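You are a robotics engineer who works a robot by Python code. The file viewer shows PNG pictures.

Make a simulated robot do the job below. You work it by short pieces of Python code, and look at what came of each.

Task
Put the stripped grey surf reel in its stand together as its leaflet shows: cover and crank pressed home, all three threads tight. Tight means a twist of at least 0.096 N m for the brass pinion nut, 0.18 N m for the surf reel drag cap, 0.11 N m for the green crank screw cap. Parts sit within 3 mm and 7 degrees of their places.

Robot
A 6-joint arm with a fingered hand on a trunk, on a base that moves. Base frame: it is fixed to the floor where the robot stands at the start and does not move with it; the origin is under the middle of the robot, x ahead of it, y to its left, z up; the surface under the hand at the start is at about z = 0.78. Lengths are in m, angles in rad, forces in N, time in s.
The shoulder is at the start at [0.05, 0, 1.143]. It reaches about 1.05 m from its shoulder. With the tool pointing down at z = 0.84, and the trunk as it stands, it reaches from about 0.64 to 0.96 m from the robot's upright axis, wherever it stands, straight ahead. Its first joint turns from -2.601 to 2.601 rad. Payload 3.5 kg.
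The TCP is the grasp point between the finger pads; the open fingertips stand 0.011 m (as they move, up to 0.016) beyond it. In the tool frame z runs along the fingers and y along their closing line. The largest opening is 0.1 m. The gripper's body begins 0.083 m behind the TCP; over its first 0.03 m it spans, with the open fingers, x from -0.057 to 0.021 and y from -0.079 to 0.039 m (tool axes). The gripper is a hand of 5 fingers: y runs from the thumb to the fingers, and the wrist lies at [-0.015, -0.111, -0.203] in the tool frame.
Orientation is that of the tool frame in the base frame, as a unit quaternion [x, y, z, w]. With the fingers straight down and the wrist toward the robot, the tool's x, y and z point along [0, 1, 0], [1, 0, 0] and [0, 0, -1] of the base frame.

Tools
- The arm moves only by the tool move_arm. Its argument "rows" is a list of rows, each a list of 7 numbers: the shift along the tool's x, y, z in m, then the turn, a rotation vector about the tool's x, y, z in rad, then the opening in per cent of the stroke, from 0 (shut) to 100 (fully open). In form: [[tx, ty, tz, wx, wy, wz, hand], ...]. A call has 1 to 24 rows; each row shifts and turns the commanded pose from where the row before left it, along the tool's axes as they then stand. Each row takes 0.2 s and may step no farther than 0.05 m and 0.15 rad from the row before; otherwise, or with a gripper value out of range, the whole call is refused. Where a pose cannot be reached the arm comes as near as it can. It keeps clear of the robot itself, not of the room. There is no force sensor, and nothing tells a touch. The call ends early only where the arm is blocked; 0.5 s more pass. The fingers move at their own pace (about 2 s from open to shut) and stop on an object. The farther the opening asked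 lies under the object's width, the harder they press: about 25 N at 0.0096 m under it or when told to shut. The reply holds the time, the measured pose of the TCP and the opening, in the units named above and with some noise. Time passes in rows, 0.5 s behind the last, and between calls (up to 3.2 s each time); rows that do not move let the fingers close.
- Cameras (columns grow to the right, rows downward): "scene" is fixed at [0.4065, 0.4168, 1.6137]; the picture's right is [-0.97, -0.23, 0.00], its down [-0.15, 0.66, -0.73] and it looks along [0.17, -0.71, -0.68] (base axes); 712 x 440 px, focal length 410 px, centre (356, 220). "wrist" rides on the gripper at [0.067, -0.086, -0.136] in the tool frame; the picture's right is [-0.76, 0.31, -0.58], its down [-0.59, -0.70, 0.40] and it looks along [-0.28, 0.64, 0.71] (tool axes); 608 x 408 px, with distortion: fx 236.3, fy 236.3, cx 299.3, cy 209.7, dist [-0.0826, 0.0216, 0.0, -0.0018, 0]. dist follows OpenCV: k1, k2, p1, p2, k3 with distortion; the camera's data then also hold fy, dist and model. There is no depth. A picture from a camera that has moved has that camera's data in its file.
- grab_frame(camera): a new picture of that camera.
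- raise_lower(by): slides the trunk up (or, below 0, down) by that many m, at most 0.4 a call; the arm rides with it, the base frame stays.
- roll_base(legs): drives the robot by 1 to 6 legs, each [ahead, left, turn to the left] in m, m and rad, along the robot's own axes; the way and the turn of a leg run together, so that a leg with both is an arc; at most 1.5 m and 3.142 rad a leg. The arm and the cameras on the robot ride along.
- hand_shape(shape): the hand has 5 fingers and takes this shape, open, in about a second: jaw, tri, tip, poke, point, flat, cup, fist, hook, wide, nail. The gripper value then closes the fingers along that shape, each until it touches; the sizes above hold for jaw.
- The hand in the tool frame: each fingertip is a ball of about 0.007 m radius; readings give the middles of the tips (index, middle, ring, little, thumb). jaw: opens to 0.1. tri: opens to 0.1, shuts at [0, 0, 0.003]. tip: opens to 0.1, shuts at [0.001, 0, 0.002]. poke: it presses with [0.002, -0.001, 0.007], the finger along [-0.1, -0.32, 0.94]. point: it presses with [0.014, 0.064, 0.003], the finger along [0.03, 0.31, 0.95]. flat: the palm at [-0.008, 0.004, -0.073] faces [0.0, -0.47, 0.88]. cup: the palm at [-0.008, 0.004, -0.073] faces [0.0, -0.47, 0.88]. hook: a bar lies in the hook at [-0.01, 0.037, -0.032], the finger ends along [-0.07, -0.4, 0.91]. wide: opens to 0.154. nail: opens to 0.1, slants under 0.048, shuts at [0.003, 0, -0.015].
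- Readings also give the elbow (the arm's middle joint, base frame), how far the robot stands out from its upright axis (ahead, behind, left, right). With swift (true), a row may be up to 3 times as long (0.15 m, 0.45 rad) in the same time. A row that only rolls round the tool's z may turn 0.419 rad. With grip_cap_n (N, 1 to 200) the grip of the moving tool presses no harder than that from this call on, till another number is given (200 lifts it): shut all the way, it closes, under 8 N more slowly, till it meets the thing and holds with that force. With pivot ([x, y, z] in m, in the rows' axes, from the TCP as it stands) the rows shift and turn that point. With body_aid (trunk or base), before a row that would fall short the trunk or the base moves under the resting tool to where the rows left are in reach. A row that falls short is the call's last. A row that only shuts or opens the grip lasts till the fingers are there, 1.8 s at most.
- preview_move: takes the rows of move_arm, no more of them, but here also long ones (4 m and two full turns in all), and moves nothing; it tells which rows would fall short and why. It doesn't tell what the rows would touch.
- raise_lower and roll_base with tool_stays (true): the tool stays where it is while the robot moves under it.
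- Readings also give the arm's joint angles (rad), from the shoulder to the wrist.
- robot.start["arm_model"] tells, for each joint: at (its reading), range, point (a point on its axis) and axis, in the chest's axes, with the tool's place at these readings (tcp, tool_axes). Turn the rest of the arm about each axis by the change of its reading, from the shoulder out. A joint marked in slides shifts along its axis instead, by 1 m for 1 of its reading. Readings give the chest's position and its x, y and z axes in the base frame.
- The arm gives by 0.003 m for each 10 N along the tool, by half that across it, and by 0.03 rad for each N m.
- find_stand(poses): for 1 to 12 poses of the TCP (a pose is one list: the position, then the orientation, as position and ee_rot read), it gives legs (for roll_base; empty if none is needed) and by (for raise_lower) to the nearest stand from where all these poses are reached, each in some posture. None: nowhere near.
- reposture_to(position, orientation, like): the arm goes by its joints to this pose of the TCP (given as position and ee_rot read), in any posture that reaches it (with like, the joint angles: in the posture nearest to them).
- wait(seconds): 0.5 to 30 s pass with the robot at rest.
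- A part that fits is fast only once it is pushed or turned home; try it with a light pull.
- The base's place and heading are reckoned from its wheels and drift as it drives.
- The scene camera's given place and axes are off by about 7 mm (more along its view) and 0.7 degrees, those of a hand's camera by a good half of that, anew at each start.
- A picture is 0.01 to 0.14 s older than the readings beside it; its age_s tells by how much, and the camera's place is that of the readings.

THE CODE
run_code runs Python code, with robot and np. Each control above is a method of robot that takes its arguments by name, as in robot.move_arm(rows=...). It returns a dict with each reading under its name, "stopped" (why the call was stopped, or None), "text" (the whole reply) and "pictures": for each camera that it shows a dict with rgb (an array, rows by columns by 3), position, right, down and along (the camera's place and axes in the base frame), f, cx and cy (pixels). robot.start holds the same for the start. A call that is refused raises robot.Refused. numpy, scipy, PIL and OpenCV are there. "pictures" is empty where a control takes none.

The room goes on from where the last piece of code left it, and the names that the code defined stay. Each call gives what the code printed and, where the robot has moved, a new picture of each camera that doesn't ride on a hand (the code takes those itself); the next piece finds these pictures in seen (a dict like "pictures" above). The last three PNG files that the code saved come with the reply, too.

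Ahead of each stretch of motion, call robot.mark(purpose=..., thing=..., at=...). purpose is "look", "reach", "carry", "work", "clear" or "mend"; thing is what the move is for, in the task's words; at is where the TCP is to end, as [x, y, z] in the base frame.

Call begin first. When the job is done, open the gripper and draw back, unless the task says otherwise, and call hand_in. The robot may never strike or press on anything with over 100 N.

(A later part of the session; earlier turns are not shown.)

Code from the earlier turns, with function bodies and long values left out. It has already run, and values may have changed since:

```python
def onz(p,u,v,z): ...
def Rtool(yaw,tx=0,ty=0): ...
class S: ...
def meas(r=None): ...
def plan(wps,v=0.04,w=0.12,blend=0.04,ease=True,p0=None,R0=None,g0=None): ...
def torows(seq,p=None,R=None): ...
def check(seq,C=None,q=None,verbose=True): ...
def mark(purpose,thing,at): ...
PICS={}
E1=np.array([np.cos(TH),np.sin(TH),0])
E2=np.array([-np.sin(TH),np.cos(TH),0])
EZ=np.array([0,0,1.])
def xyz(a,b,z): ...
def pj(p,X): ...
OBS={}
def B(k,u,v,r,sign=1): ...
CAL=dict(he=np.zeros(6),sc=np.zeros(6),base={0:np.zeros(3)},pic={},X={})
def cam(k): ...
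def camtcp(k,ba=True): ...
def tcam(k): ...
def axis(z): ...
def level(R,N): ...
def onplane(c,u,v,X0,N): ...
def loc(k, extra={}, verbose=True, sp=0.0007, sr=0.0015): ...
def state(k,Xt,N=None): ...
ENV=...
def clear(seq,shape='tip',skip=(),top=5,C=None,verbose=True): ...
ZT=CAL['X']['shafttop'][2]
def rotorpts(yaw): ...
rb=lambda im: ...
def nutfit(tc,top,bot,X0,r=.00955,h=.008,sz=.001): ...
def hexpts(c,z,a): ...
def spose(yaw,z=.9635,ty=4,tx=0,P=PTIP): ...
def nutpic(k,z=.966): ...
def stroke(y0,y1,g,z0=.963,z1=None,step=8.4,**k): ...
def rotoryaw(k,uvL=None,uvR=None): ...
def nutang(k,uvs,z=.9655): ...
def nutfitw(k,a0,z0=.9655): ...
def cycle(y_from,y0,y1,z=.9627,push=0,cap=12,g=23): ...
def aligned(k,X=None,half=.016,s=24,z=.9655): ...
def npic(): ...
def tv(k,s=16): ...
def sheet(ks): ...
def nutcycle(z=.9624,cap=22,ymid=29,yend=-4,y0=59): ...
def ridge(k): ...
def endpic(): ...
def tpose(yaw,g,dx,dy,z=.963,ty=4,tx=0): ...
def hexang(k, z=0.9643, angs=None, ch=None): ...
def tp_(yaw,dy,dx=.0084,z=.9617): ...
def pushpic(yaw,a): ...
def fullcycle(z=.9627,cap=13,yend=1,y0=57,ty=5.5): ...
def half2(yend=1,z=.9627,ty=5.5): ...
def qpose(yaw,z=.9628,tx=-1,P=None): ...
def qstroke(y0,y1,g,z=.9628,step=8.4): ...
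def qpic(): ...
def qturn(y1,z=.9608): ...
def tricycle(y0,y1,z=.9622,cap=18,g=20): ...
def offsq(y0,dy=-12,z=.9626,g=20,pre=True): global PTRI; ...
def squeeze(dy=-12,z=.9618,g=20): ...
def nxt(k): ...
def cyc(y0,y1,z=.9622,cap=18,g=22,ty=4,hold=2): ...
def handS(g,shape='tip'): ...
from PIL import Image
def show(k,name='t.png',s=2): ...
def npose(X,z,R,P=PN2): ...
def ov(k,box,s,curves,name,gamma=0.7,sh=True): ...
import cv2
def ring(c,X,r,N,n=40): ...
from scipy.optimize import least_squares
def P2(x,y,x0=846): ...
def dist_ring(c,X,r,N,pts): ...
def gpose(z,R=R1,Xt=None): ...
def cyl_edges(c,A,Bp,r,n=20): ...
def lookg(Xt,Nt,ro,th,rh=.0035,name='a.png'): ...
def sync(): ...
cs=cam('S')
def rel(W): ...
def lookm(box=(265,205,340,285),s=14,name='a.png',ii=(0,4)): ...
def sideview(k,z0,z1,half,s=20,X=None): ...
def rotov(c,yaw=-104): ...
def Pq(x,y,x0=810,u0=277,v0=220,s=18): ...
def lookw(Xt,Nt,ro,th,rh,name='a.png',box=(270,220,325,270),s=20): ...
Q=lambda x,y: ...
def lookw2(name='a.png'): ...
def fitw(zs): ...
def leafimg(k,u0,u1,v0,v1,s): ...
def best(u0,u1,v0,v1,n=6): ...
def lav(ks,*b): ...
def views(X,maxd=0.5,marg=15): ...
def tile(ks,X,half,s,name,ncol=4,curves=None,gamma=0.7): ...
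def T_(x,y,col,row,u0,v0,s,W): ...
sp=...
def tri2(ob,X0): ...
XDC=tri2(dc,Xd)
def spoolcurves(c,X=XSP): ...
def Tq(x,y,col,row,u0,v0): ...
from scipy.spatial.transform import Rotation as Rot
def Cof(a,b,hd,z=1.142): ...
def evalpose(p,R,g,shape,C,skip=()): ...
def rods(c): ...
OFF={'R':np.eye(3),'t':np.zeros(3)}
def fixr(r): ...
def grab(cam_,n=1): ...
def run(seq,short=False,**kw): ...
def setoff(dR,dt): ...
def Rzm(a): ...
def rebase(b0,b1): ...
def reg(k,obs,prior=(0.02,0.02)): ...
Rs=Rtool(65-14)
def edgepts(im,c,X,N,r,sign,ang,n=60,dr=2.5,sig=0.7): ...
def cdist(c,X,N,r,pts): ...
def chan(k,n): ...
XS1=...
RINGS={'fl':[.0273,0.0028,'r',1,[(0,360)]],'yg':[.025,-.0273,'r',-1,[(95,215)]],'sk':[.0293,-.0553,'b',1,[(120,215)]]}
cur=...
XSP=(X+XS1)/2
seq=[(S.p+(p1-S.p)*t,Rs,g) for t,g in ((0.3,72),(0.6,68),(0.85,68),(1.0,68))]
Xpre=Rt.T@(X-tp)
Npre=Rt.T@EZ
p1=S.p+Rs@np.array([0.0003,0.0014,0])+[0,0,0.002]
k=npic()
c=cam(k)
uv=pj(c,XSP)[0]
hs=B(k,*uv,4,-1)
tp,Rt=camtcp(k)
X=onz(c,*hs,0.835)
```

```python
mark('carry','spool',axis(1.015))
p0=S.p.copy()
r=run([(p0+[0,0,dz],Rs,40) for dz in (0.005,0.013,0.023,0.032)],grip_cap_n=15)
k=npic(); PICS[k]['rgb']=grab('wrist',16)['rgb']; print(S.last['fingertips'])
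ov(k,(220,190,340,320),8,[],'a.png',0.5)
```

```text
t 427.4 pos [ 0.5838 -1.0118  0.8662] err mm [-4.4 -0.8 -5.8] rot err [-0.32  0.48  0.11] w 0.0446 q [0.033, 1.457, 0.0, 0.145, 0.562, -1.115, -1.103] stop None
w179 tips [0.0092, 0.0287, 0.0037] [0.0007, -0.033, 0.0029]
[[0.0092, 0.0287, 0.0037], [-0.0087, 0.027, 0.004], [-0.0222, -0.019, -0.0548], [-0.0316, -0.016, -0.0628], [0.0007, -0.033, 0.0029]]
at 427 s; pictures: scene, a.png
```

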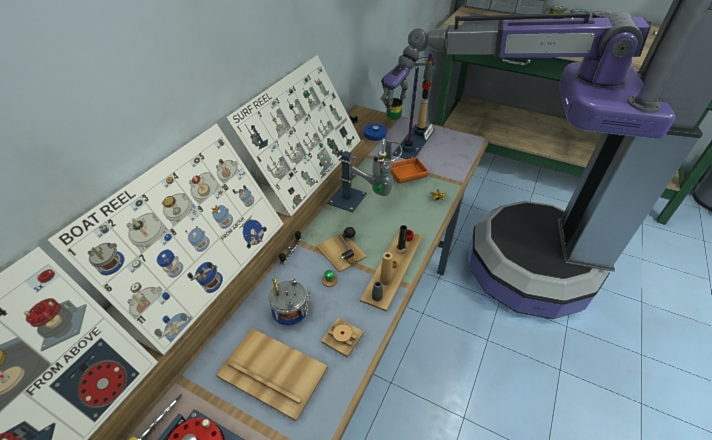

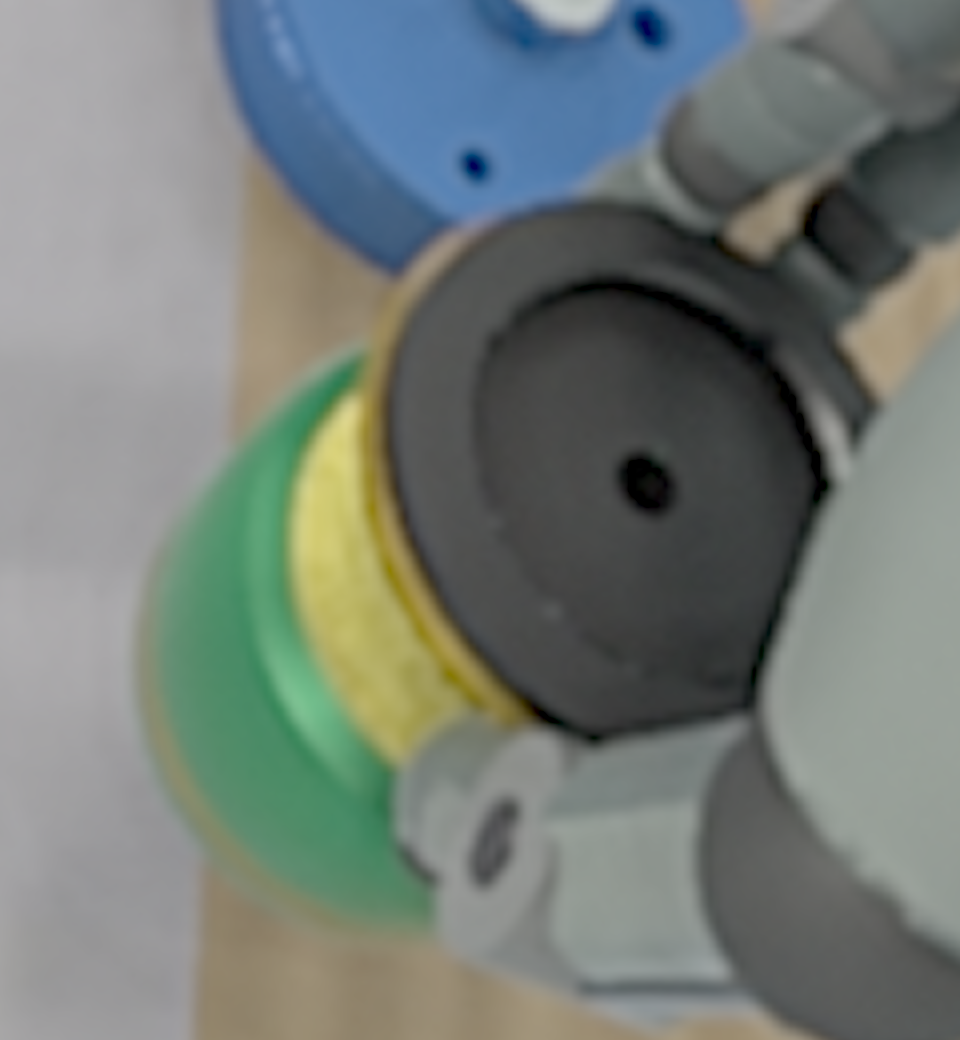

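```python
import re, ast
def synccmd(n=14,amp=0.12,verbose=True):
    rng=np.random.default_rng(0); A=[];Bv=[]
    for i in range(n*3):
        d=rng.uniform(-amp,amp,3) if i else np.zeros(3)
        r=robot.preview_move(rows=[[*map(float,d),0,0,0,float(S.g)]])
        if 'every row is in reach' not in r['text']: continue
        m=re.search(r'\(base frame\): (\[\[.*\]\])',r['text'])
        W=np.array(ast.literal_eval(m.group(1))); T=np.array(S.last['fingertips'])
        A.append(T.mean(0)+d); Bv.append(W.mean(0))
        if len(A)>=n: break
    A=np.array(A);Bv=np.array(Bv)
    Rr,_=Rot.align_vectors(Bv-Bv.mean(0),A-A.mean(0)); R=Rr.as_matrix(); p=Bv.mean(0)-R@A.mean(0)
    res=Bv-(A@R.T+p); p=OFF['R']@p+OFF['t']; R=OFF['R']@R
    if verbose: print('n',len(A),'rms mm',np.round(res.std()*1e3,2),'dp mm',np.round((p-S.p)*1e3,1),'dR deg',np.round(np.degrees(Rot.from_matrix(R@S.R.T).as_rotvec()),2))
    return p,R
p,R=synccmd(); print(p,meas()[0])
```

```text
n 14 rms mm 0.1 dp mm [-2.3 -0.7 -3. ] dR deg [-0.3   0.32  0.12]
[ 0.5859 -1.0117  0.869 ] [ 0.5838 -1.0118  0.8662]
at 427 s; pictures: scene
```

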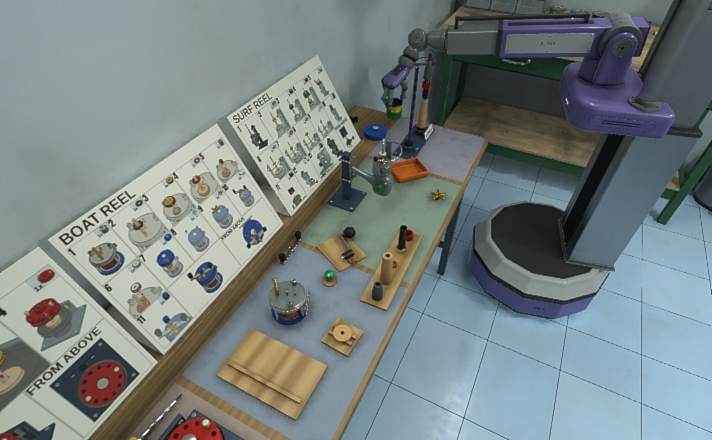

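```python
S.p,S.R=p,R
ct=tcam('w177')
h177=B('w177',300.5,247.6,4,-1)
def toolpt(ct,uv,z): return onplane(ct,uv[0],uv[1],np.array([0,0,z]),np.array([0,0,1.]))
print(Xpre,toolpt(ct,h177,Xpre[2]),Npre)
RG_={'flL':[.0275,0.003,'gs',1,[(105,240)]],'flT':[.0275,0.004,'gs',1,[(245,270),(330,345)]],'rec':[.019,0.003,'gs',1,[(235,345)]],'yg':[.0255,-.0225,'r',-1,[(125,205)]],'sk':[.0297,-.056,'b',1,[(105,200)]]}
def ringedges(k,ct,X,N,RG,dr=2.5):
    return {nm:edgepts(chan(k,ch),ct,X+dz*N,N,r_,sg,ang,n=90,dr=dr) for nm,(r_,dz,ch,sg,ang) in RG.items()}
X0=toolpt(ct,h177,Xpre[2])
for it in range(3):
    E_=ringedges('w177',ct,X0,Npre,RG_)
    for nm,pts in E_.items():
        r_,dz=RG_[nm][:2]
        s=least_squares(lambda x: np.r_[cdist(ct,X0+x[1]*1e-3*Npre,Npre,x[0]*1e-3,pts),(x[0]-r_*1e3)*0.3,(x[1]-dz*1e3)*0.1],[r_*1e3,dz*1e3],loss='soft_l1',f_scale=0.3,diff_step=1e-3)
        RG_[nm][:2]=s.x*1e-3
        if it==2: print(nm,len(pts),np.round(s.x,2),'rms',np.sqrt(np.mean(s.fun**2)).round(2))
def fitspool(k,X,N,RG=RG_,name=None,use=None,wz=0.0):
    ct=tcam(k); X=np.array(X); N=np.array(N)
    for it in range(5):
        h=B(k,*pj(ct,X)[0],4,-1); E_=ringedges(k,ct,X,N,RG,dr=4 if it<2 else 2.5)
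        if use: E_={n:E_[n] for n in use}
        z0=X[2]
        def f(x):
            Xx=x[:3]*1e-3; Nn=np.array([x[3]*.01,x[4]*.01,-1]); Nn/=np.linalg.norm(Nn)
            return np.concatenate([cdist(ct,Xx+RG[n][1]*Nn,Nn,RG[n][0],p_) for n,p_ in E_.items()]+[(pj(ct,Xx)[0]-h)*2.5])
        x0=np.r_[X*1e3,N[:2]/-N[2]*100]
        s=least_squares(lambda d:f(x0+d),np.zeros(5),loss='soft_l1',f_scale=0.3,jac=lambda d:np.array([(f(x0+d+e*.05)-f(x0+d-e*.05))/.1 for e in np.eye(5)]).T); x=x0+s.x
        X=x[:3]*1e-3; N=np.array([x[3]*.01,x[4]*.01,-1]); N/=np.linalg.norm(N)
    print(k,'X',np.round(X*1e3,2),'N',np.round(N,4),'tilt',np.degrees(np.arccos(-N[2])).round(1),'rms',np.sqrt(np.mean(s.fun**2)).round(2),{n:len(p_) for n,p_ in E_.items()},'bore',np.round((X-0.029*N)*1e3,2))
    if name: ov(k,(220,190,340,320),8,list(E_.values())+[np.vstack([ring(ct,X+RG[n][1]*N,RG[n][0],N,30) for n in ('yg','sk','flL')])],name,0.6)
    return X,N
fitspool('w177',X0,Npre,name='a.png'); 
tp6,R6=camtcp('w176'); X6,N6=fitspool('w176',R6.T@(XSP-tp6),R6.T@EZ); print('world',tp6+R6@X6,R6@N6)
Ng=np.array([0.03,0.13,-1]); Ng/=np.linalg.norm(Ng)
XSt,NSt=fitspool('w179',toolpt(ct,(300.5,250.3),-0.002),Ng,name='b.png')
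fitspool('w178',XSt,NSt);
```

```text
[ 0.0004  0.0016 -0.0016] [ 0.0004  0.0016 -0.0016] [-0.0001 -0.0086 -1.    ]
flL 31 [27.37  2.  ] rms 0.42
flT 11 [27.39  4.75] rms 0.35
rec 29 [19.71  3.59] rms 0.32
yg 17 [ 24.57 -24.74] rms 0.23
sk 21 [ 30.39 -55.27] rms 0.28
w177 X [ 0.4   1.51 -1.67] N [-0.0014 -0.0105 -0.9999] tilt 0.6 rms 0.36 {'flL': 30, 'flT': 11, 'rec': 29, 'yg': 17, 'sk': 21} bore [ 0.44  1.81 27.33]
w176 X [-1.41  0.35 22.99] N [ 0.0115 -0.0182 -0.9998] tilt 1.2 rms 0.58 {'flL': 27, 'flT': 11, 'rec': 29, 'yg': 18, 'sk': 22} bore [-1.74  0.88 51.98]
world [ 0.5852 -1.0123  0.8358] [-0.0141  0.0011  0.9999]
w179 X [ 0.63 -1.03 -2.54] N [ 0.1024  0.0405 -0.9939] tilt 6.3 rms 0.52 {'flL': 29, 'flT': 10, 'rec': 27, 'yg': 17, 'sk': 21} bore [-2.34 -2.21 26.29]
w178 X [ 0.42 -1.63 -3.28] N [ 0.1087  0.0518 -0.9927] tilt 6.9 rms 0.42 {'flL': 28, 'flT': 11, 'rec': 27, 'yg': 17, 'sk': 21} bore [-2.73 -3.13 25.51]
at 427 s; pictures: a.png, b.png
```

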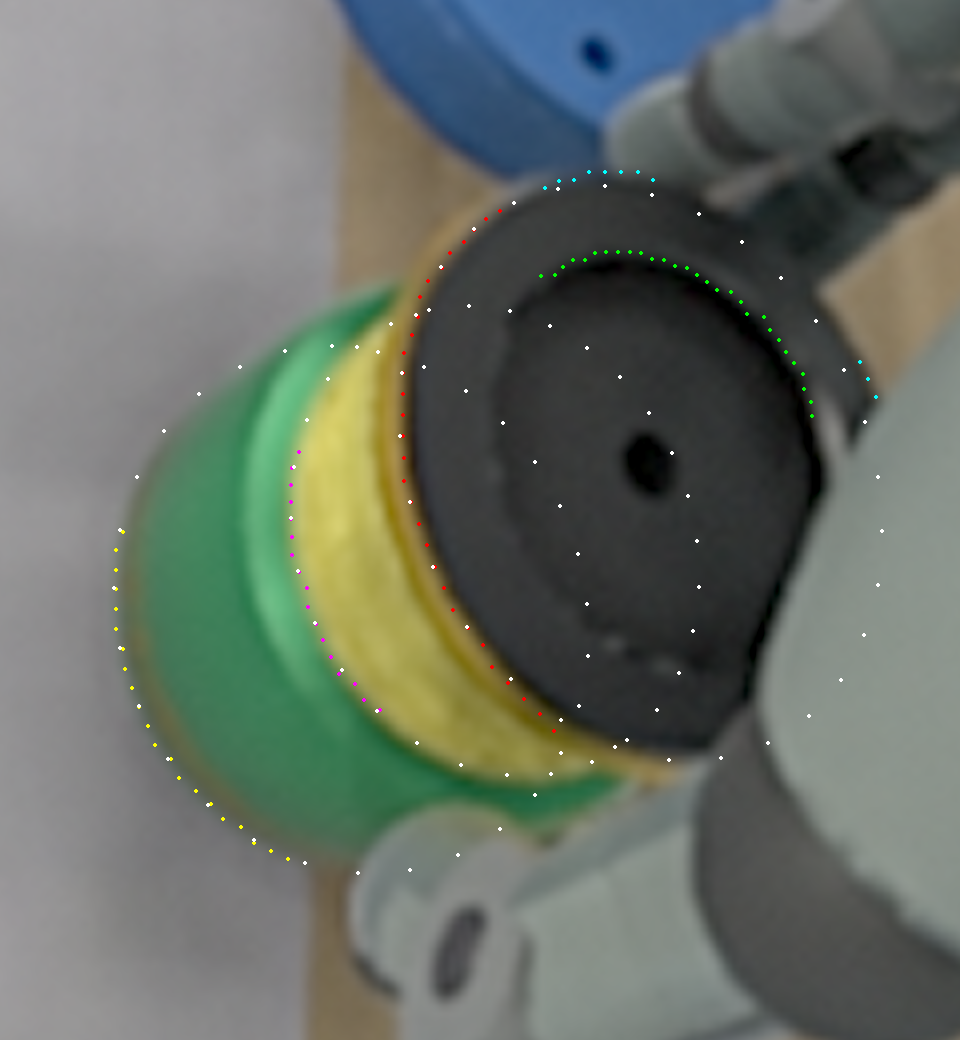

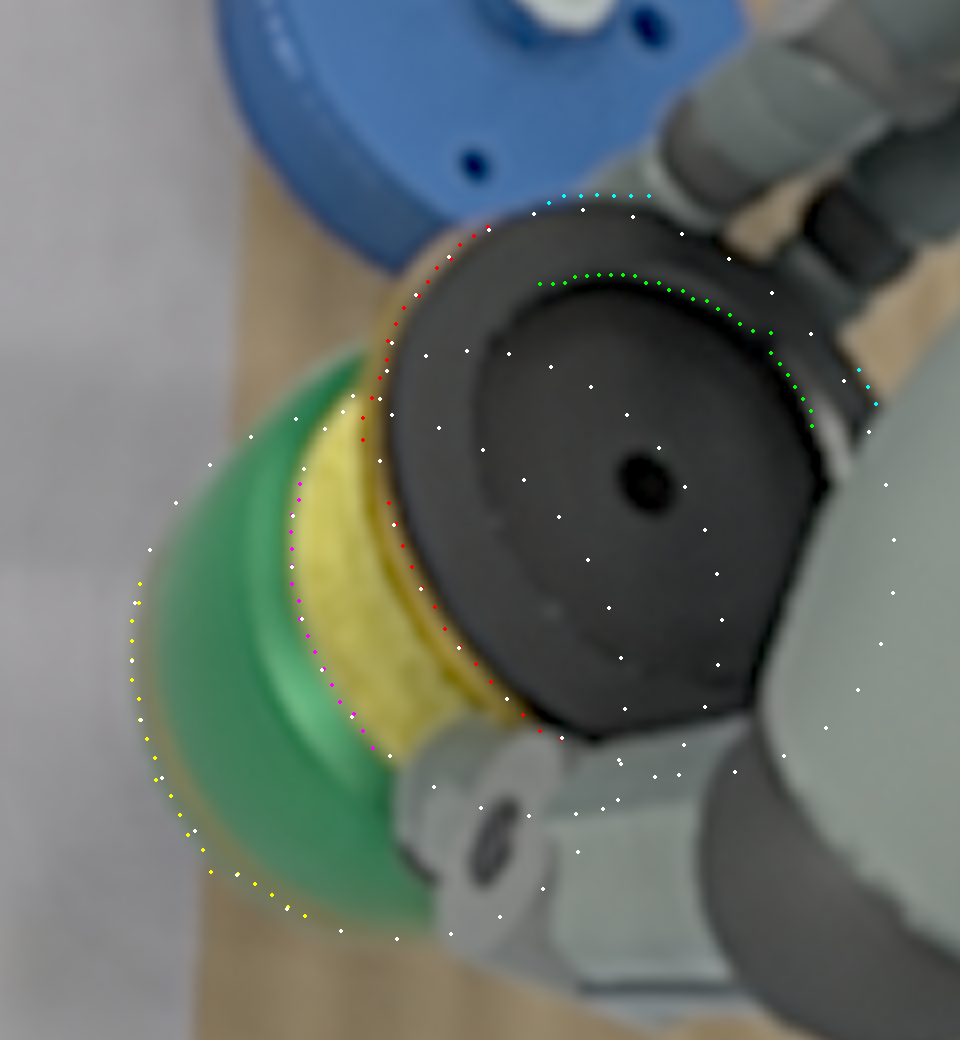

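```python
XSt=np.array([0.0005,-0.0013,-0.0029]); NSt=np.array([0.105,0.045,-0.9935]); NSt/=np.linalg.norm(NSt)
def clearx(seq,pts,rad,skip=(),top=4):
    res={}
    for i,(p,R,g) in enumerate(seq):
        W=p+np.array(pts)@R.T; A=np.c_[W@E1,W@E2,W[:,2]]
        for k_,f in ENV.items():
            if k_ in skip: continue
            d=np.min(f(A)-rad)
            if k_ not in res or d<res[k_][0]: res[k_]=(d,i)
    print('  held:',', '.join('%s %d@%d'%(k_,v[0]*1e3,v[1]) for k_,v in sorted(res.items(),key=lambda kv:kv[1][0])[:top]))
def cylpts(X,N,r,z0,z1,n=12):
    e1=np.cross(N,[0,1,0]); e1/=np.linalg.norm(e1); e2=np.cross(N,e1); t=np.linspace(0,2*np.pi,n,endpoint=False)
    return np.vstack([X+z*N+r*(np.outer(np.cos(t),e1)+np.outer(np.sin(t),e2)) for z in np.linspace(z0,z1,4)])
SPP=cylpts(XSt,NSt,0.030,-0.056,0.004)
Rl=level(Rtool(15-14),NSt); print(Rl@NSt)
Rmid=level(Rtool(55-14),NSt)
ph=axis(ZT+0.012+0.056)-Rl@XSt
wps=[(S.p+[0.004,-0.002,0.13],Rs,40,0.04),(xyz(0.812,-0.825,1.125),Rmid,40,0.04),(xyz(0.77,-0.68,1.135),level(Rtool(38-14),NSt),40,0.04),(ph+[0,-0.01,0.025],Rl,40,0.04),(ph,Rl,40,0.012)]
seq=plan(wps); print(len(seq)); check(seq); clear(seq,'tri'); clearx(seq,SPP,0.0)
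print(robot.preview_move(rows=torows(seq)[:24])['text'][:300])
```

```text
[-0. -0.  1.]
22
n 22 max ik err 0.0 qmin [-0.8   1.49  0.    0.14 -0.42 -1.37 -1.09] qmax [ 0.04  1.87  0.    0.27  0.56 -1.15  0.85] max dq 0.15
  clear: rodB 43(camera@0), rodA 52(thumb@10), shaft 58(thumb@21), blue 70(index@0), bail 85(thumb@21)
  held: shaft 29@21, bail 40@21, rodA 40@10, armL 41@21
every row is in reach
fingertips at the last pose, as now bent (base frame): [[0.575, -0.501, 1.091], [0.573, -0.519, 1.089], [0.525, -0.54, 1.144], [0.527, -0.55, 1.151], [0.513, -0.51, 1.088]]
at 427 s; pictures: scene
```

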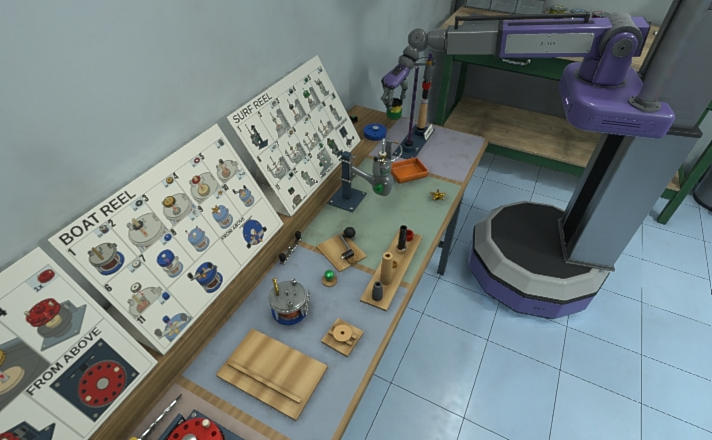

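```python
r=run(seq,grip_cap_n=15)
k=npic(); PICS[k]['rgb']=grab('wrist',16)['rgb']; c=cam(k)
L=np.array([v for n,v in CAL['X'].items() if n[0]=='L'])
ov(k,(0,0,608,408),3,[pj(c,L)]+rotov(c),'a.png',0.8,sh=False)
```

```text
t 432.8 pos [ 0.549  -0.5103  1.0918] err mm [ 1.5  0.8 -0.9] rot err [-0.14 -0.32  0.03] w 0.0447 q [-0.805, 1.766, 0.0, 0.274, -0.429, -1.204, 0.848] stop None
w180 tips [0.0076, 0.0291, 0.0045] [0.0007, -0.033, 0.0029]
at 433 s; pictures: scene, a.png
```

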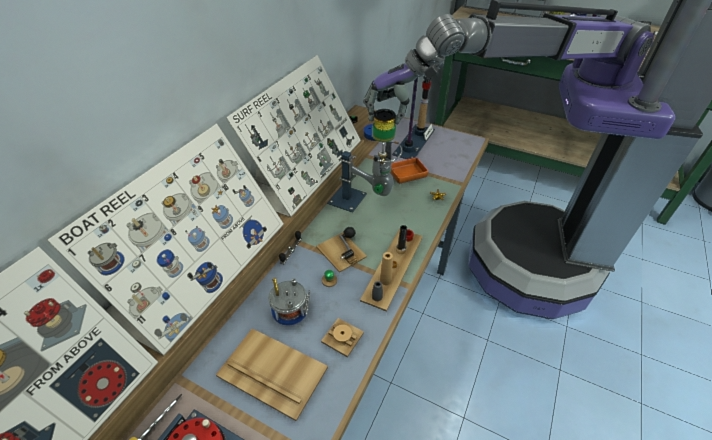

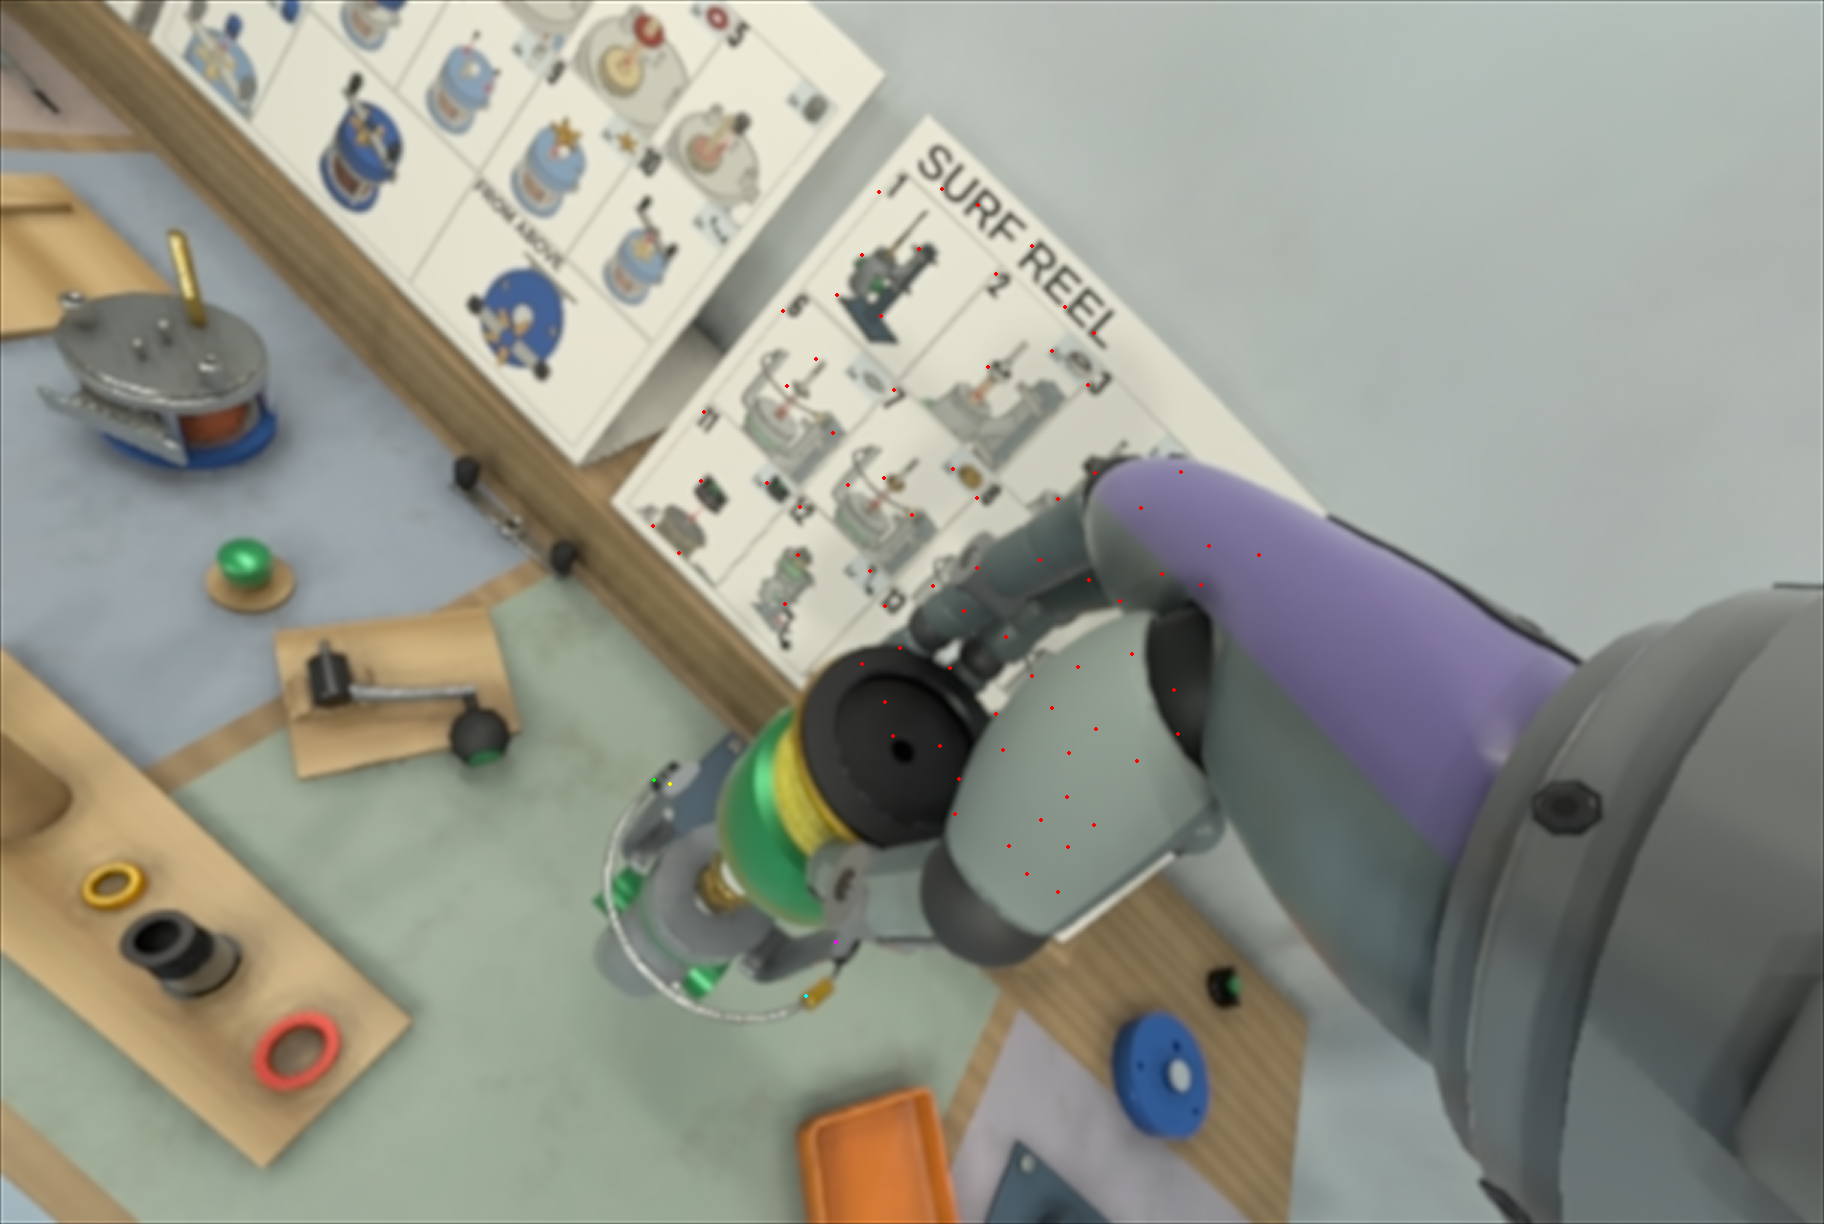

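```python
def applyoff(ks,dR,dt):
    setoff(dR,dt)
    for k in ks:
        P_=PICS[k]
        for a in ('position','tcp','cp'): P_[a]=dR@np.array(P_[a])+dt
        for a in ('right','down','along','Rt','cR'): P_[a]=dR@np.array(P_[a])
        CAL['pic'].pop(k,None)
rp=rotorpts(-104)
dR,dt=reg(k,[(rp['roller'],(818/3-.33,993/3-.33)),(rp['armL'],(680/3-.33,780/3-.33)),(XDC,(1234/3-.33,986/3-.33))],(0.02,0.02))
print('shift at reel',dR@axis(1)+dt-axis(1),'at cap',dR@XDC+dt-XDC)
applyoff([k],dR,dt)
loc(k,sp=0.003,sr=0.004)
print(CAL['pic'][k], type(OBS), )
tp,Rt=camtcp(k); tp0,Rt0=camtcp(k,False); print(tp,tp0,PICS[k]['tcp'],S.p)
state(k,XSt,NSt)
```

```text
reg [ 0.0014 -0.0022  0.0075] res [-0.74 -0.31  0.56  0.49  0.38 -0.24]
shift at reel [-0.0028  0.0029  0.    ] at cap [0.0008 0.0044 0.    ]
loc w180 33 rms 0.1 [-0.09 -1.28 -2.31] [ 0.12 -0.22  0.05] {}
[-0.0001 -0.0013 -0.0023  0.0021 -0.0038  0.0008] <class 'dict'>
[ 0.5476 -0.5104  1.0907] [ 0.5471 -0.5095  1.0927] [ 0.5462 -0.5073  1.0918] [ 0.5447 -0.5081  1.0927]
part at [ 0.5461 -0.5102  1.0936] off axis mm [-0.   0.7] [-0.0073 -0.0008  1.    ]
at 433 s; pictures: none, as the robot has not moved
```

```python
X1,N1=fitspool(k,XSt,NSt,name='a.png')
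state(k,X1,N1); state(k,X1-0.029*N1)
def scenespool(k,X,N,name='b.png'):
    ps=grab('scene',24); PICS['sc'+k]=ps
    tp,Rt=camtcp(k); Xw=tp+Rt@X; Nw=Rt@N
    u,v=pj(cs,Xw-0.03*Nw)[0]; u,v=int(u),int(v)
    cur=[cyl_edges(cs,Xw-0.055*Nw,Xw-0.029*Nw,.0296,8),cyl_edges(cs,Xw-0.025*Nw,Xw-0.004*Nw,.025,8),ring(cs,Xw+0.002*Nw,.0275,Nw),pj(cs,np.array([axis(z) for z in np.arange(0.96,ZT,0.005)]))]
    I1=ov(ps,(u-20,v-22,u+20,v+30),22,cur,None,0.8); I2=ov(ps,(u-20,v-22,u+20,v+30),22,[],None,0.8,sh=False)
    Image.fromarray(np.hstack([np.array(I1),np.array(I2)])).save(name); return ps,Xw,Nw
ps,Xw,Nw=scenespool(k,X1,N1)
```

```text
w180 X [ 1.05 -0.9  -2.69] N [ 0.1724  0.0431 -0.9841] tilt 10.2 rms 0.6 {'flL': 31, 'flT': 11, 'rec': 27, 'yg': 17, 'sk': 21} bore [-3.95 -2.15 25.85]
part at [ 0.5465 -0.5097  1.0935] off axis mm [0.4 1.2] [-0.0106  0.0671  0.9977]
part at [ 0.5468 -0.5116  1.0645] off axis mm [ 0.7 -0.7]
at 433 s; pictures: a.png, b.png
```

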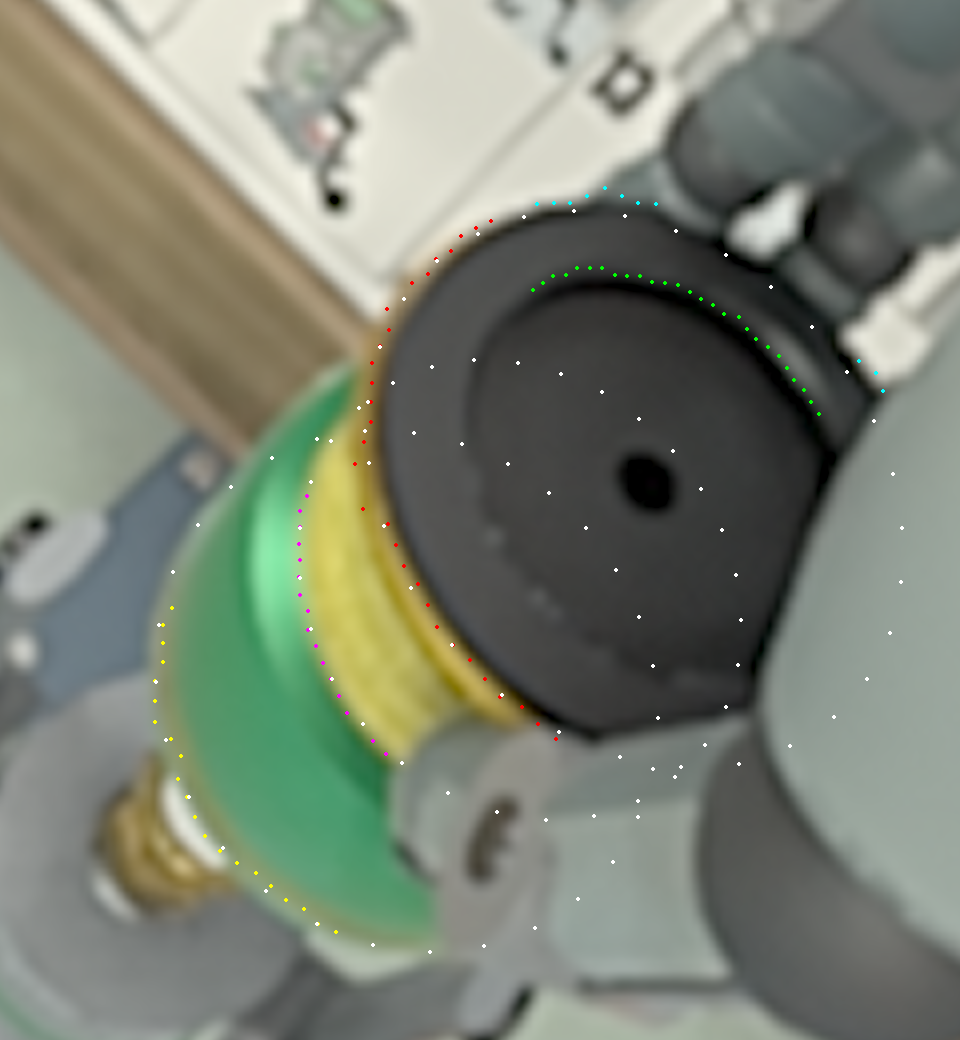

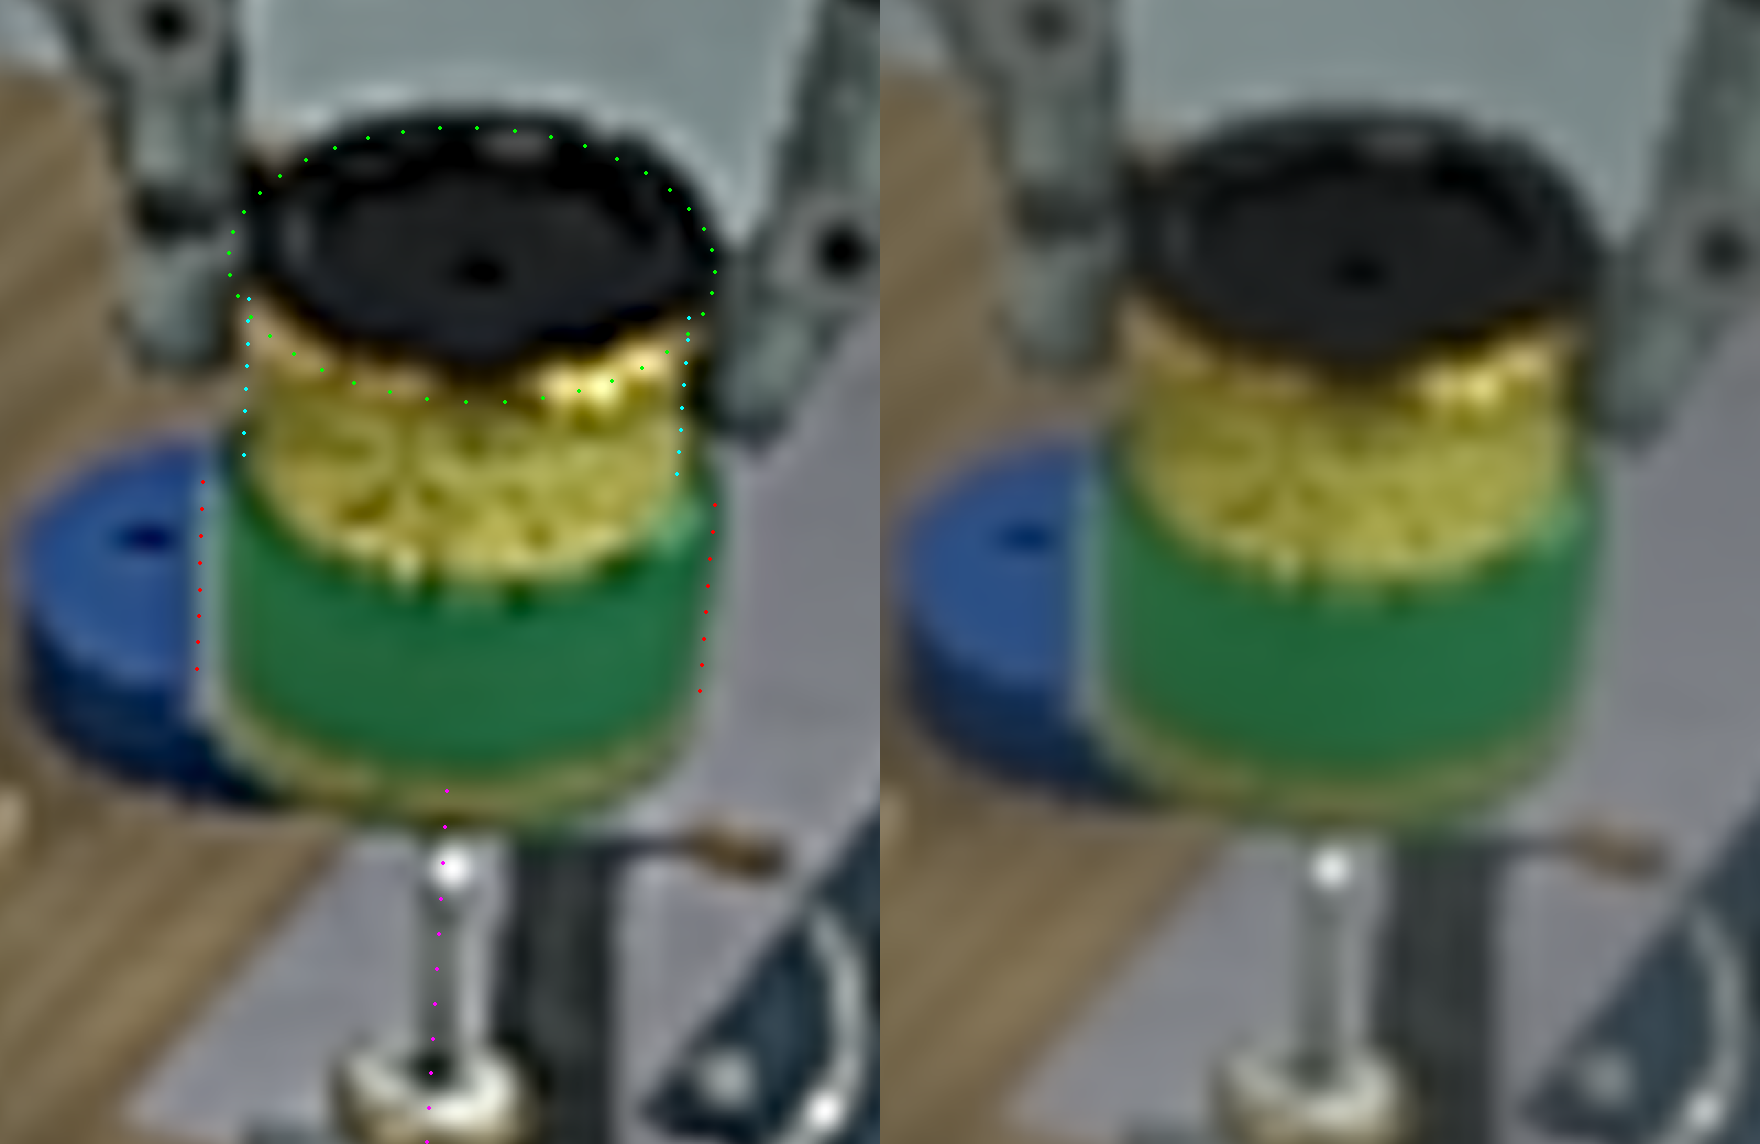

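```python
def servo(k,Xt,Nt,target,gain=1.0):
    "new commanded pose that puts tool point Xt at target with Nt vertical, from the located pose in picture k"
    tp,Rt=camtcp(k); Rn=level(Rt,Nt); pn=np.array(target)-Rn@Xt
    return S.p+(pn-tp)*np.array([gain,gain,1]), Rn@Rt.T@S.R
XB=X1-0.029*N1
p1,R1=servo(k,XB,N1,axis(ZT+0.007))
seq=plan([(p1,R1,40,0.009)]); print(len(seq)); check(seq); clear(seq,'tri')
r=run(seq,grip_cap_n=15)
def lookspool(X,N):
    k=npic(); PICS[k]['rgb']=grab('wrist',16)['rgb']; print(S.last['fingertips'][1]); loc(k,sp=0.002,sr=0.003)
    X,N=fitspool(k,X,N,name='a.png'); state(k,X,N); state(k,X-0.029*N); scenespool(k,X,N); return k,X,N
k,X1,N1=lookspool(X1,N1)
```

```text
5
n 5 max ik err 0.0 qmin [-0.8   1.73  0.    0.26 -0.42 -1.2   0.85] qmax [-0.79  1.76  0.    0.27 -0.38 -1.13  0.87] max dq 0.02
  clear: shaft 31(middle@4), bail 55(thumb@4), armL 60(index@4), armR 63(thumb@4), disc 97(middle@4)
t 434.1 pos [ 0.544  -0.5087  1.0628] err mm [-0.3  0.5  0.1] rot err [-0.35  0.34  0.03] w 0.0446 q [-0.789, 1.728, 0.0, 0.262, -0.379, -1.138, 0.873] stop None
w181 tips [0.0094, 0.0289, 0.0042] [0.0001, -0.0322, 0.0037]
[-0.0088, 0.0255, 0.003]
loc w181 35 rms 0.09 [ 1.22 -2.65 -2.43] [ 0.15 -0.22  0.07] {}
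w181 X [ 0.49 -0.43 -2.6 ] N [ 0.1886  0.0249 -0.9817] tilt 11.0 rms 0.56 {'flL': 31, 'flT': 10, 'rec': 27, 'yg': 18, 'sk': 20} bore [-4.98 -1.16 25.87]
part at [ 0.5455 -0.5115  1.0641] off axis mm [-0.6 -0.6] [-0.0111  0.0197  0.9997]
part at [ 0.5458 -0.5121  1.0352] off axis mm [-0.3 -1.2]
at 434 s; pictures: scene, a.png, b.png
```

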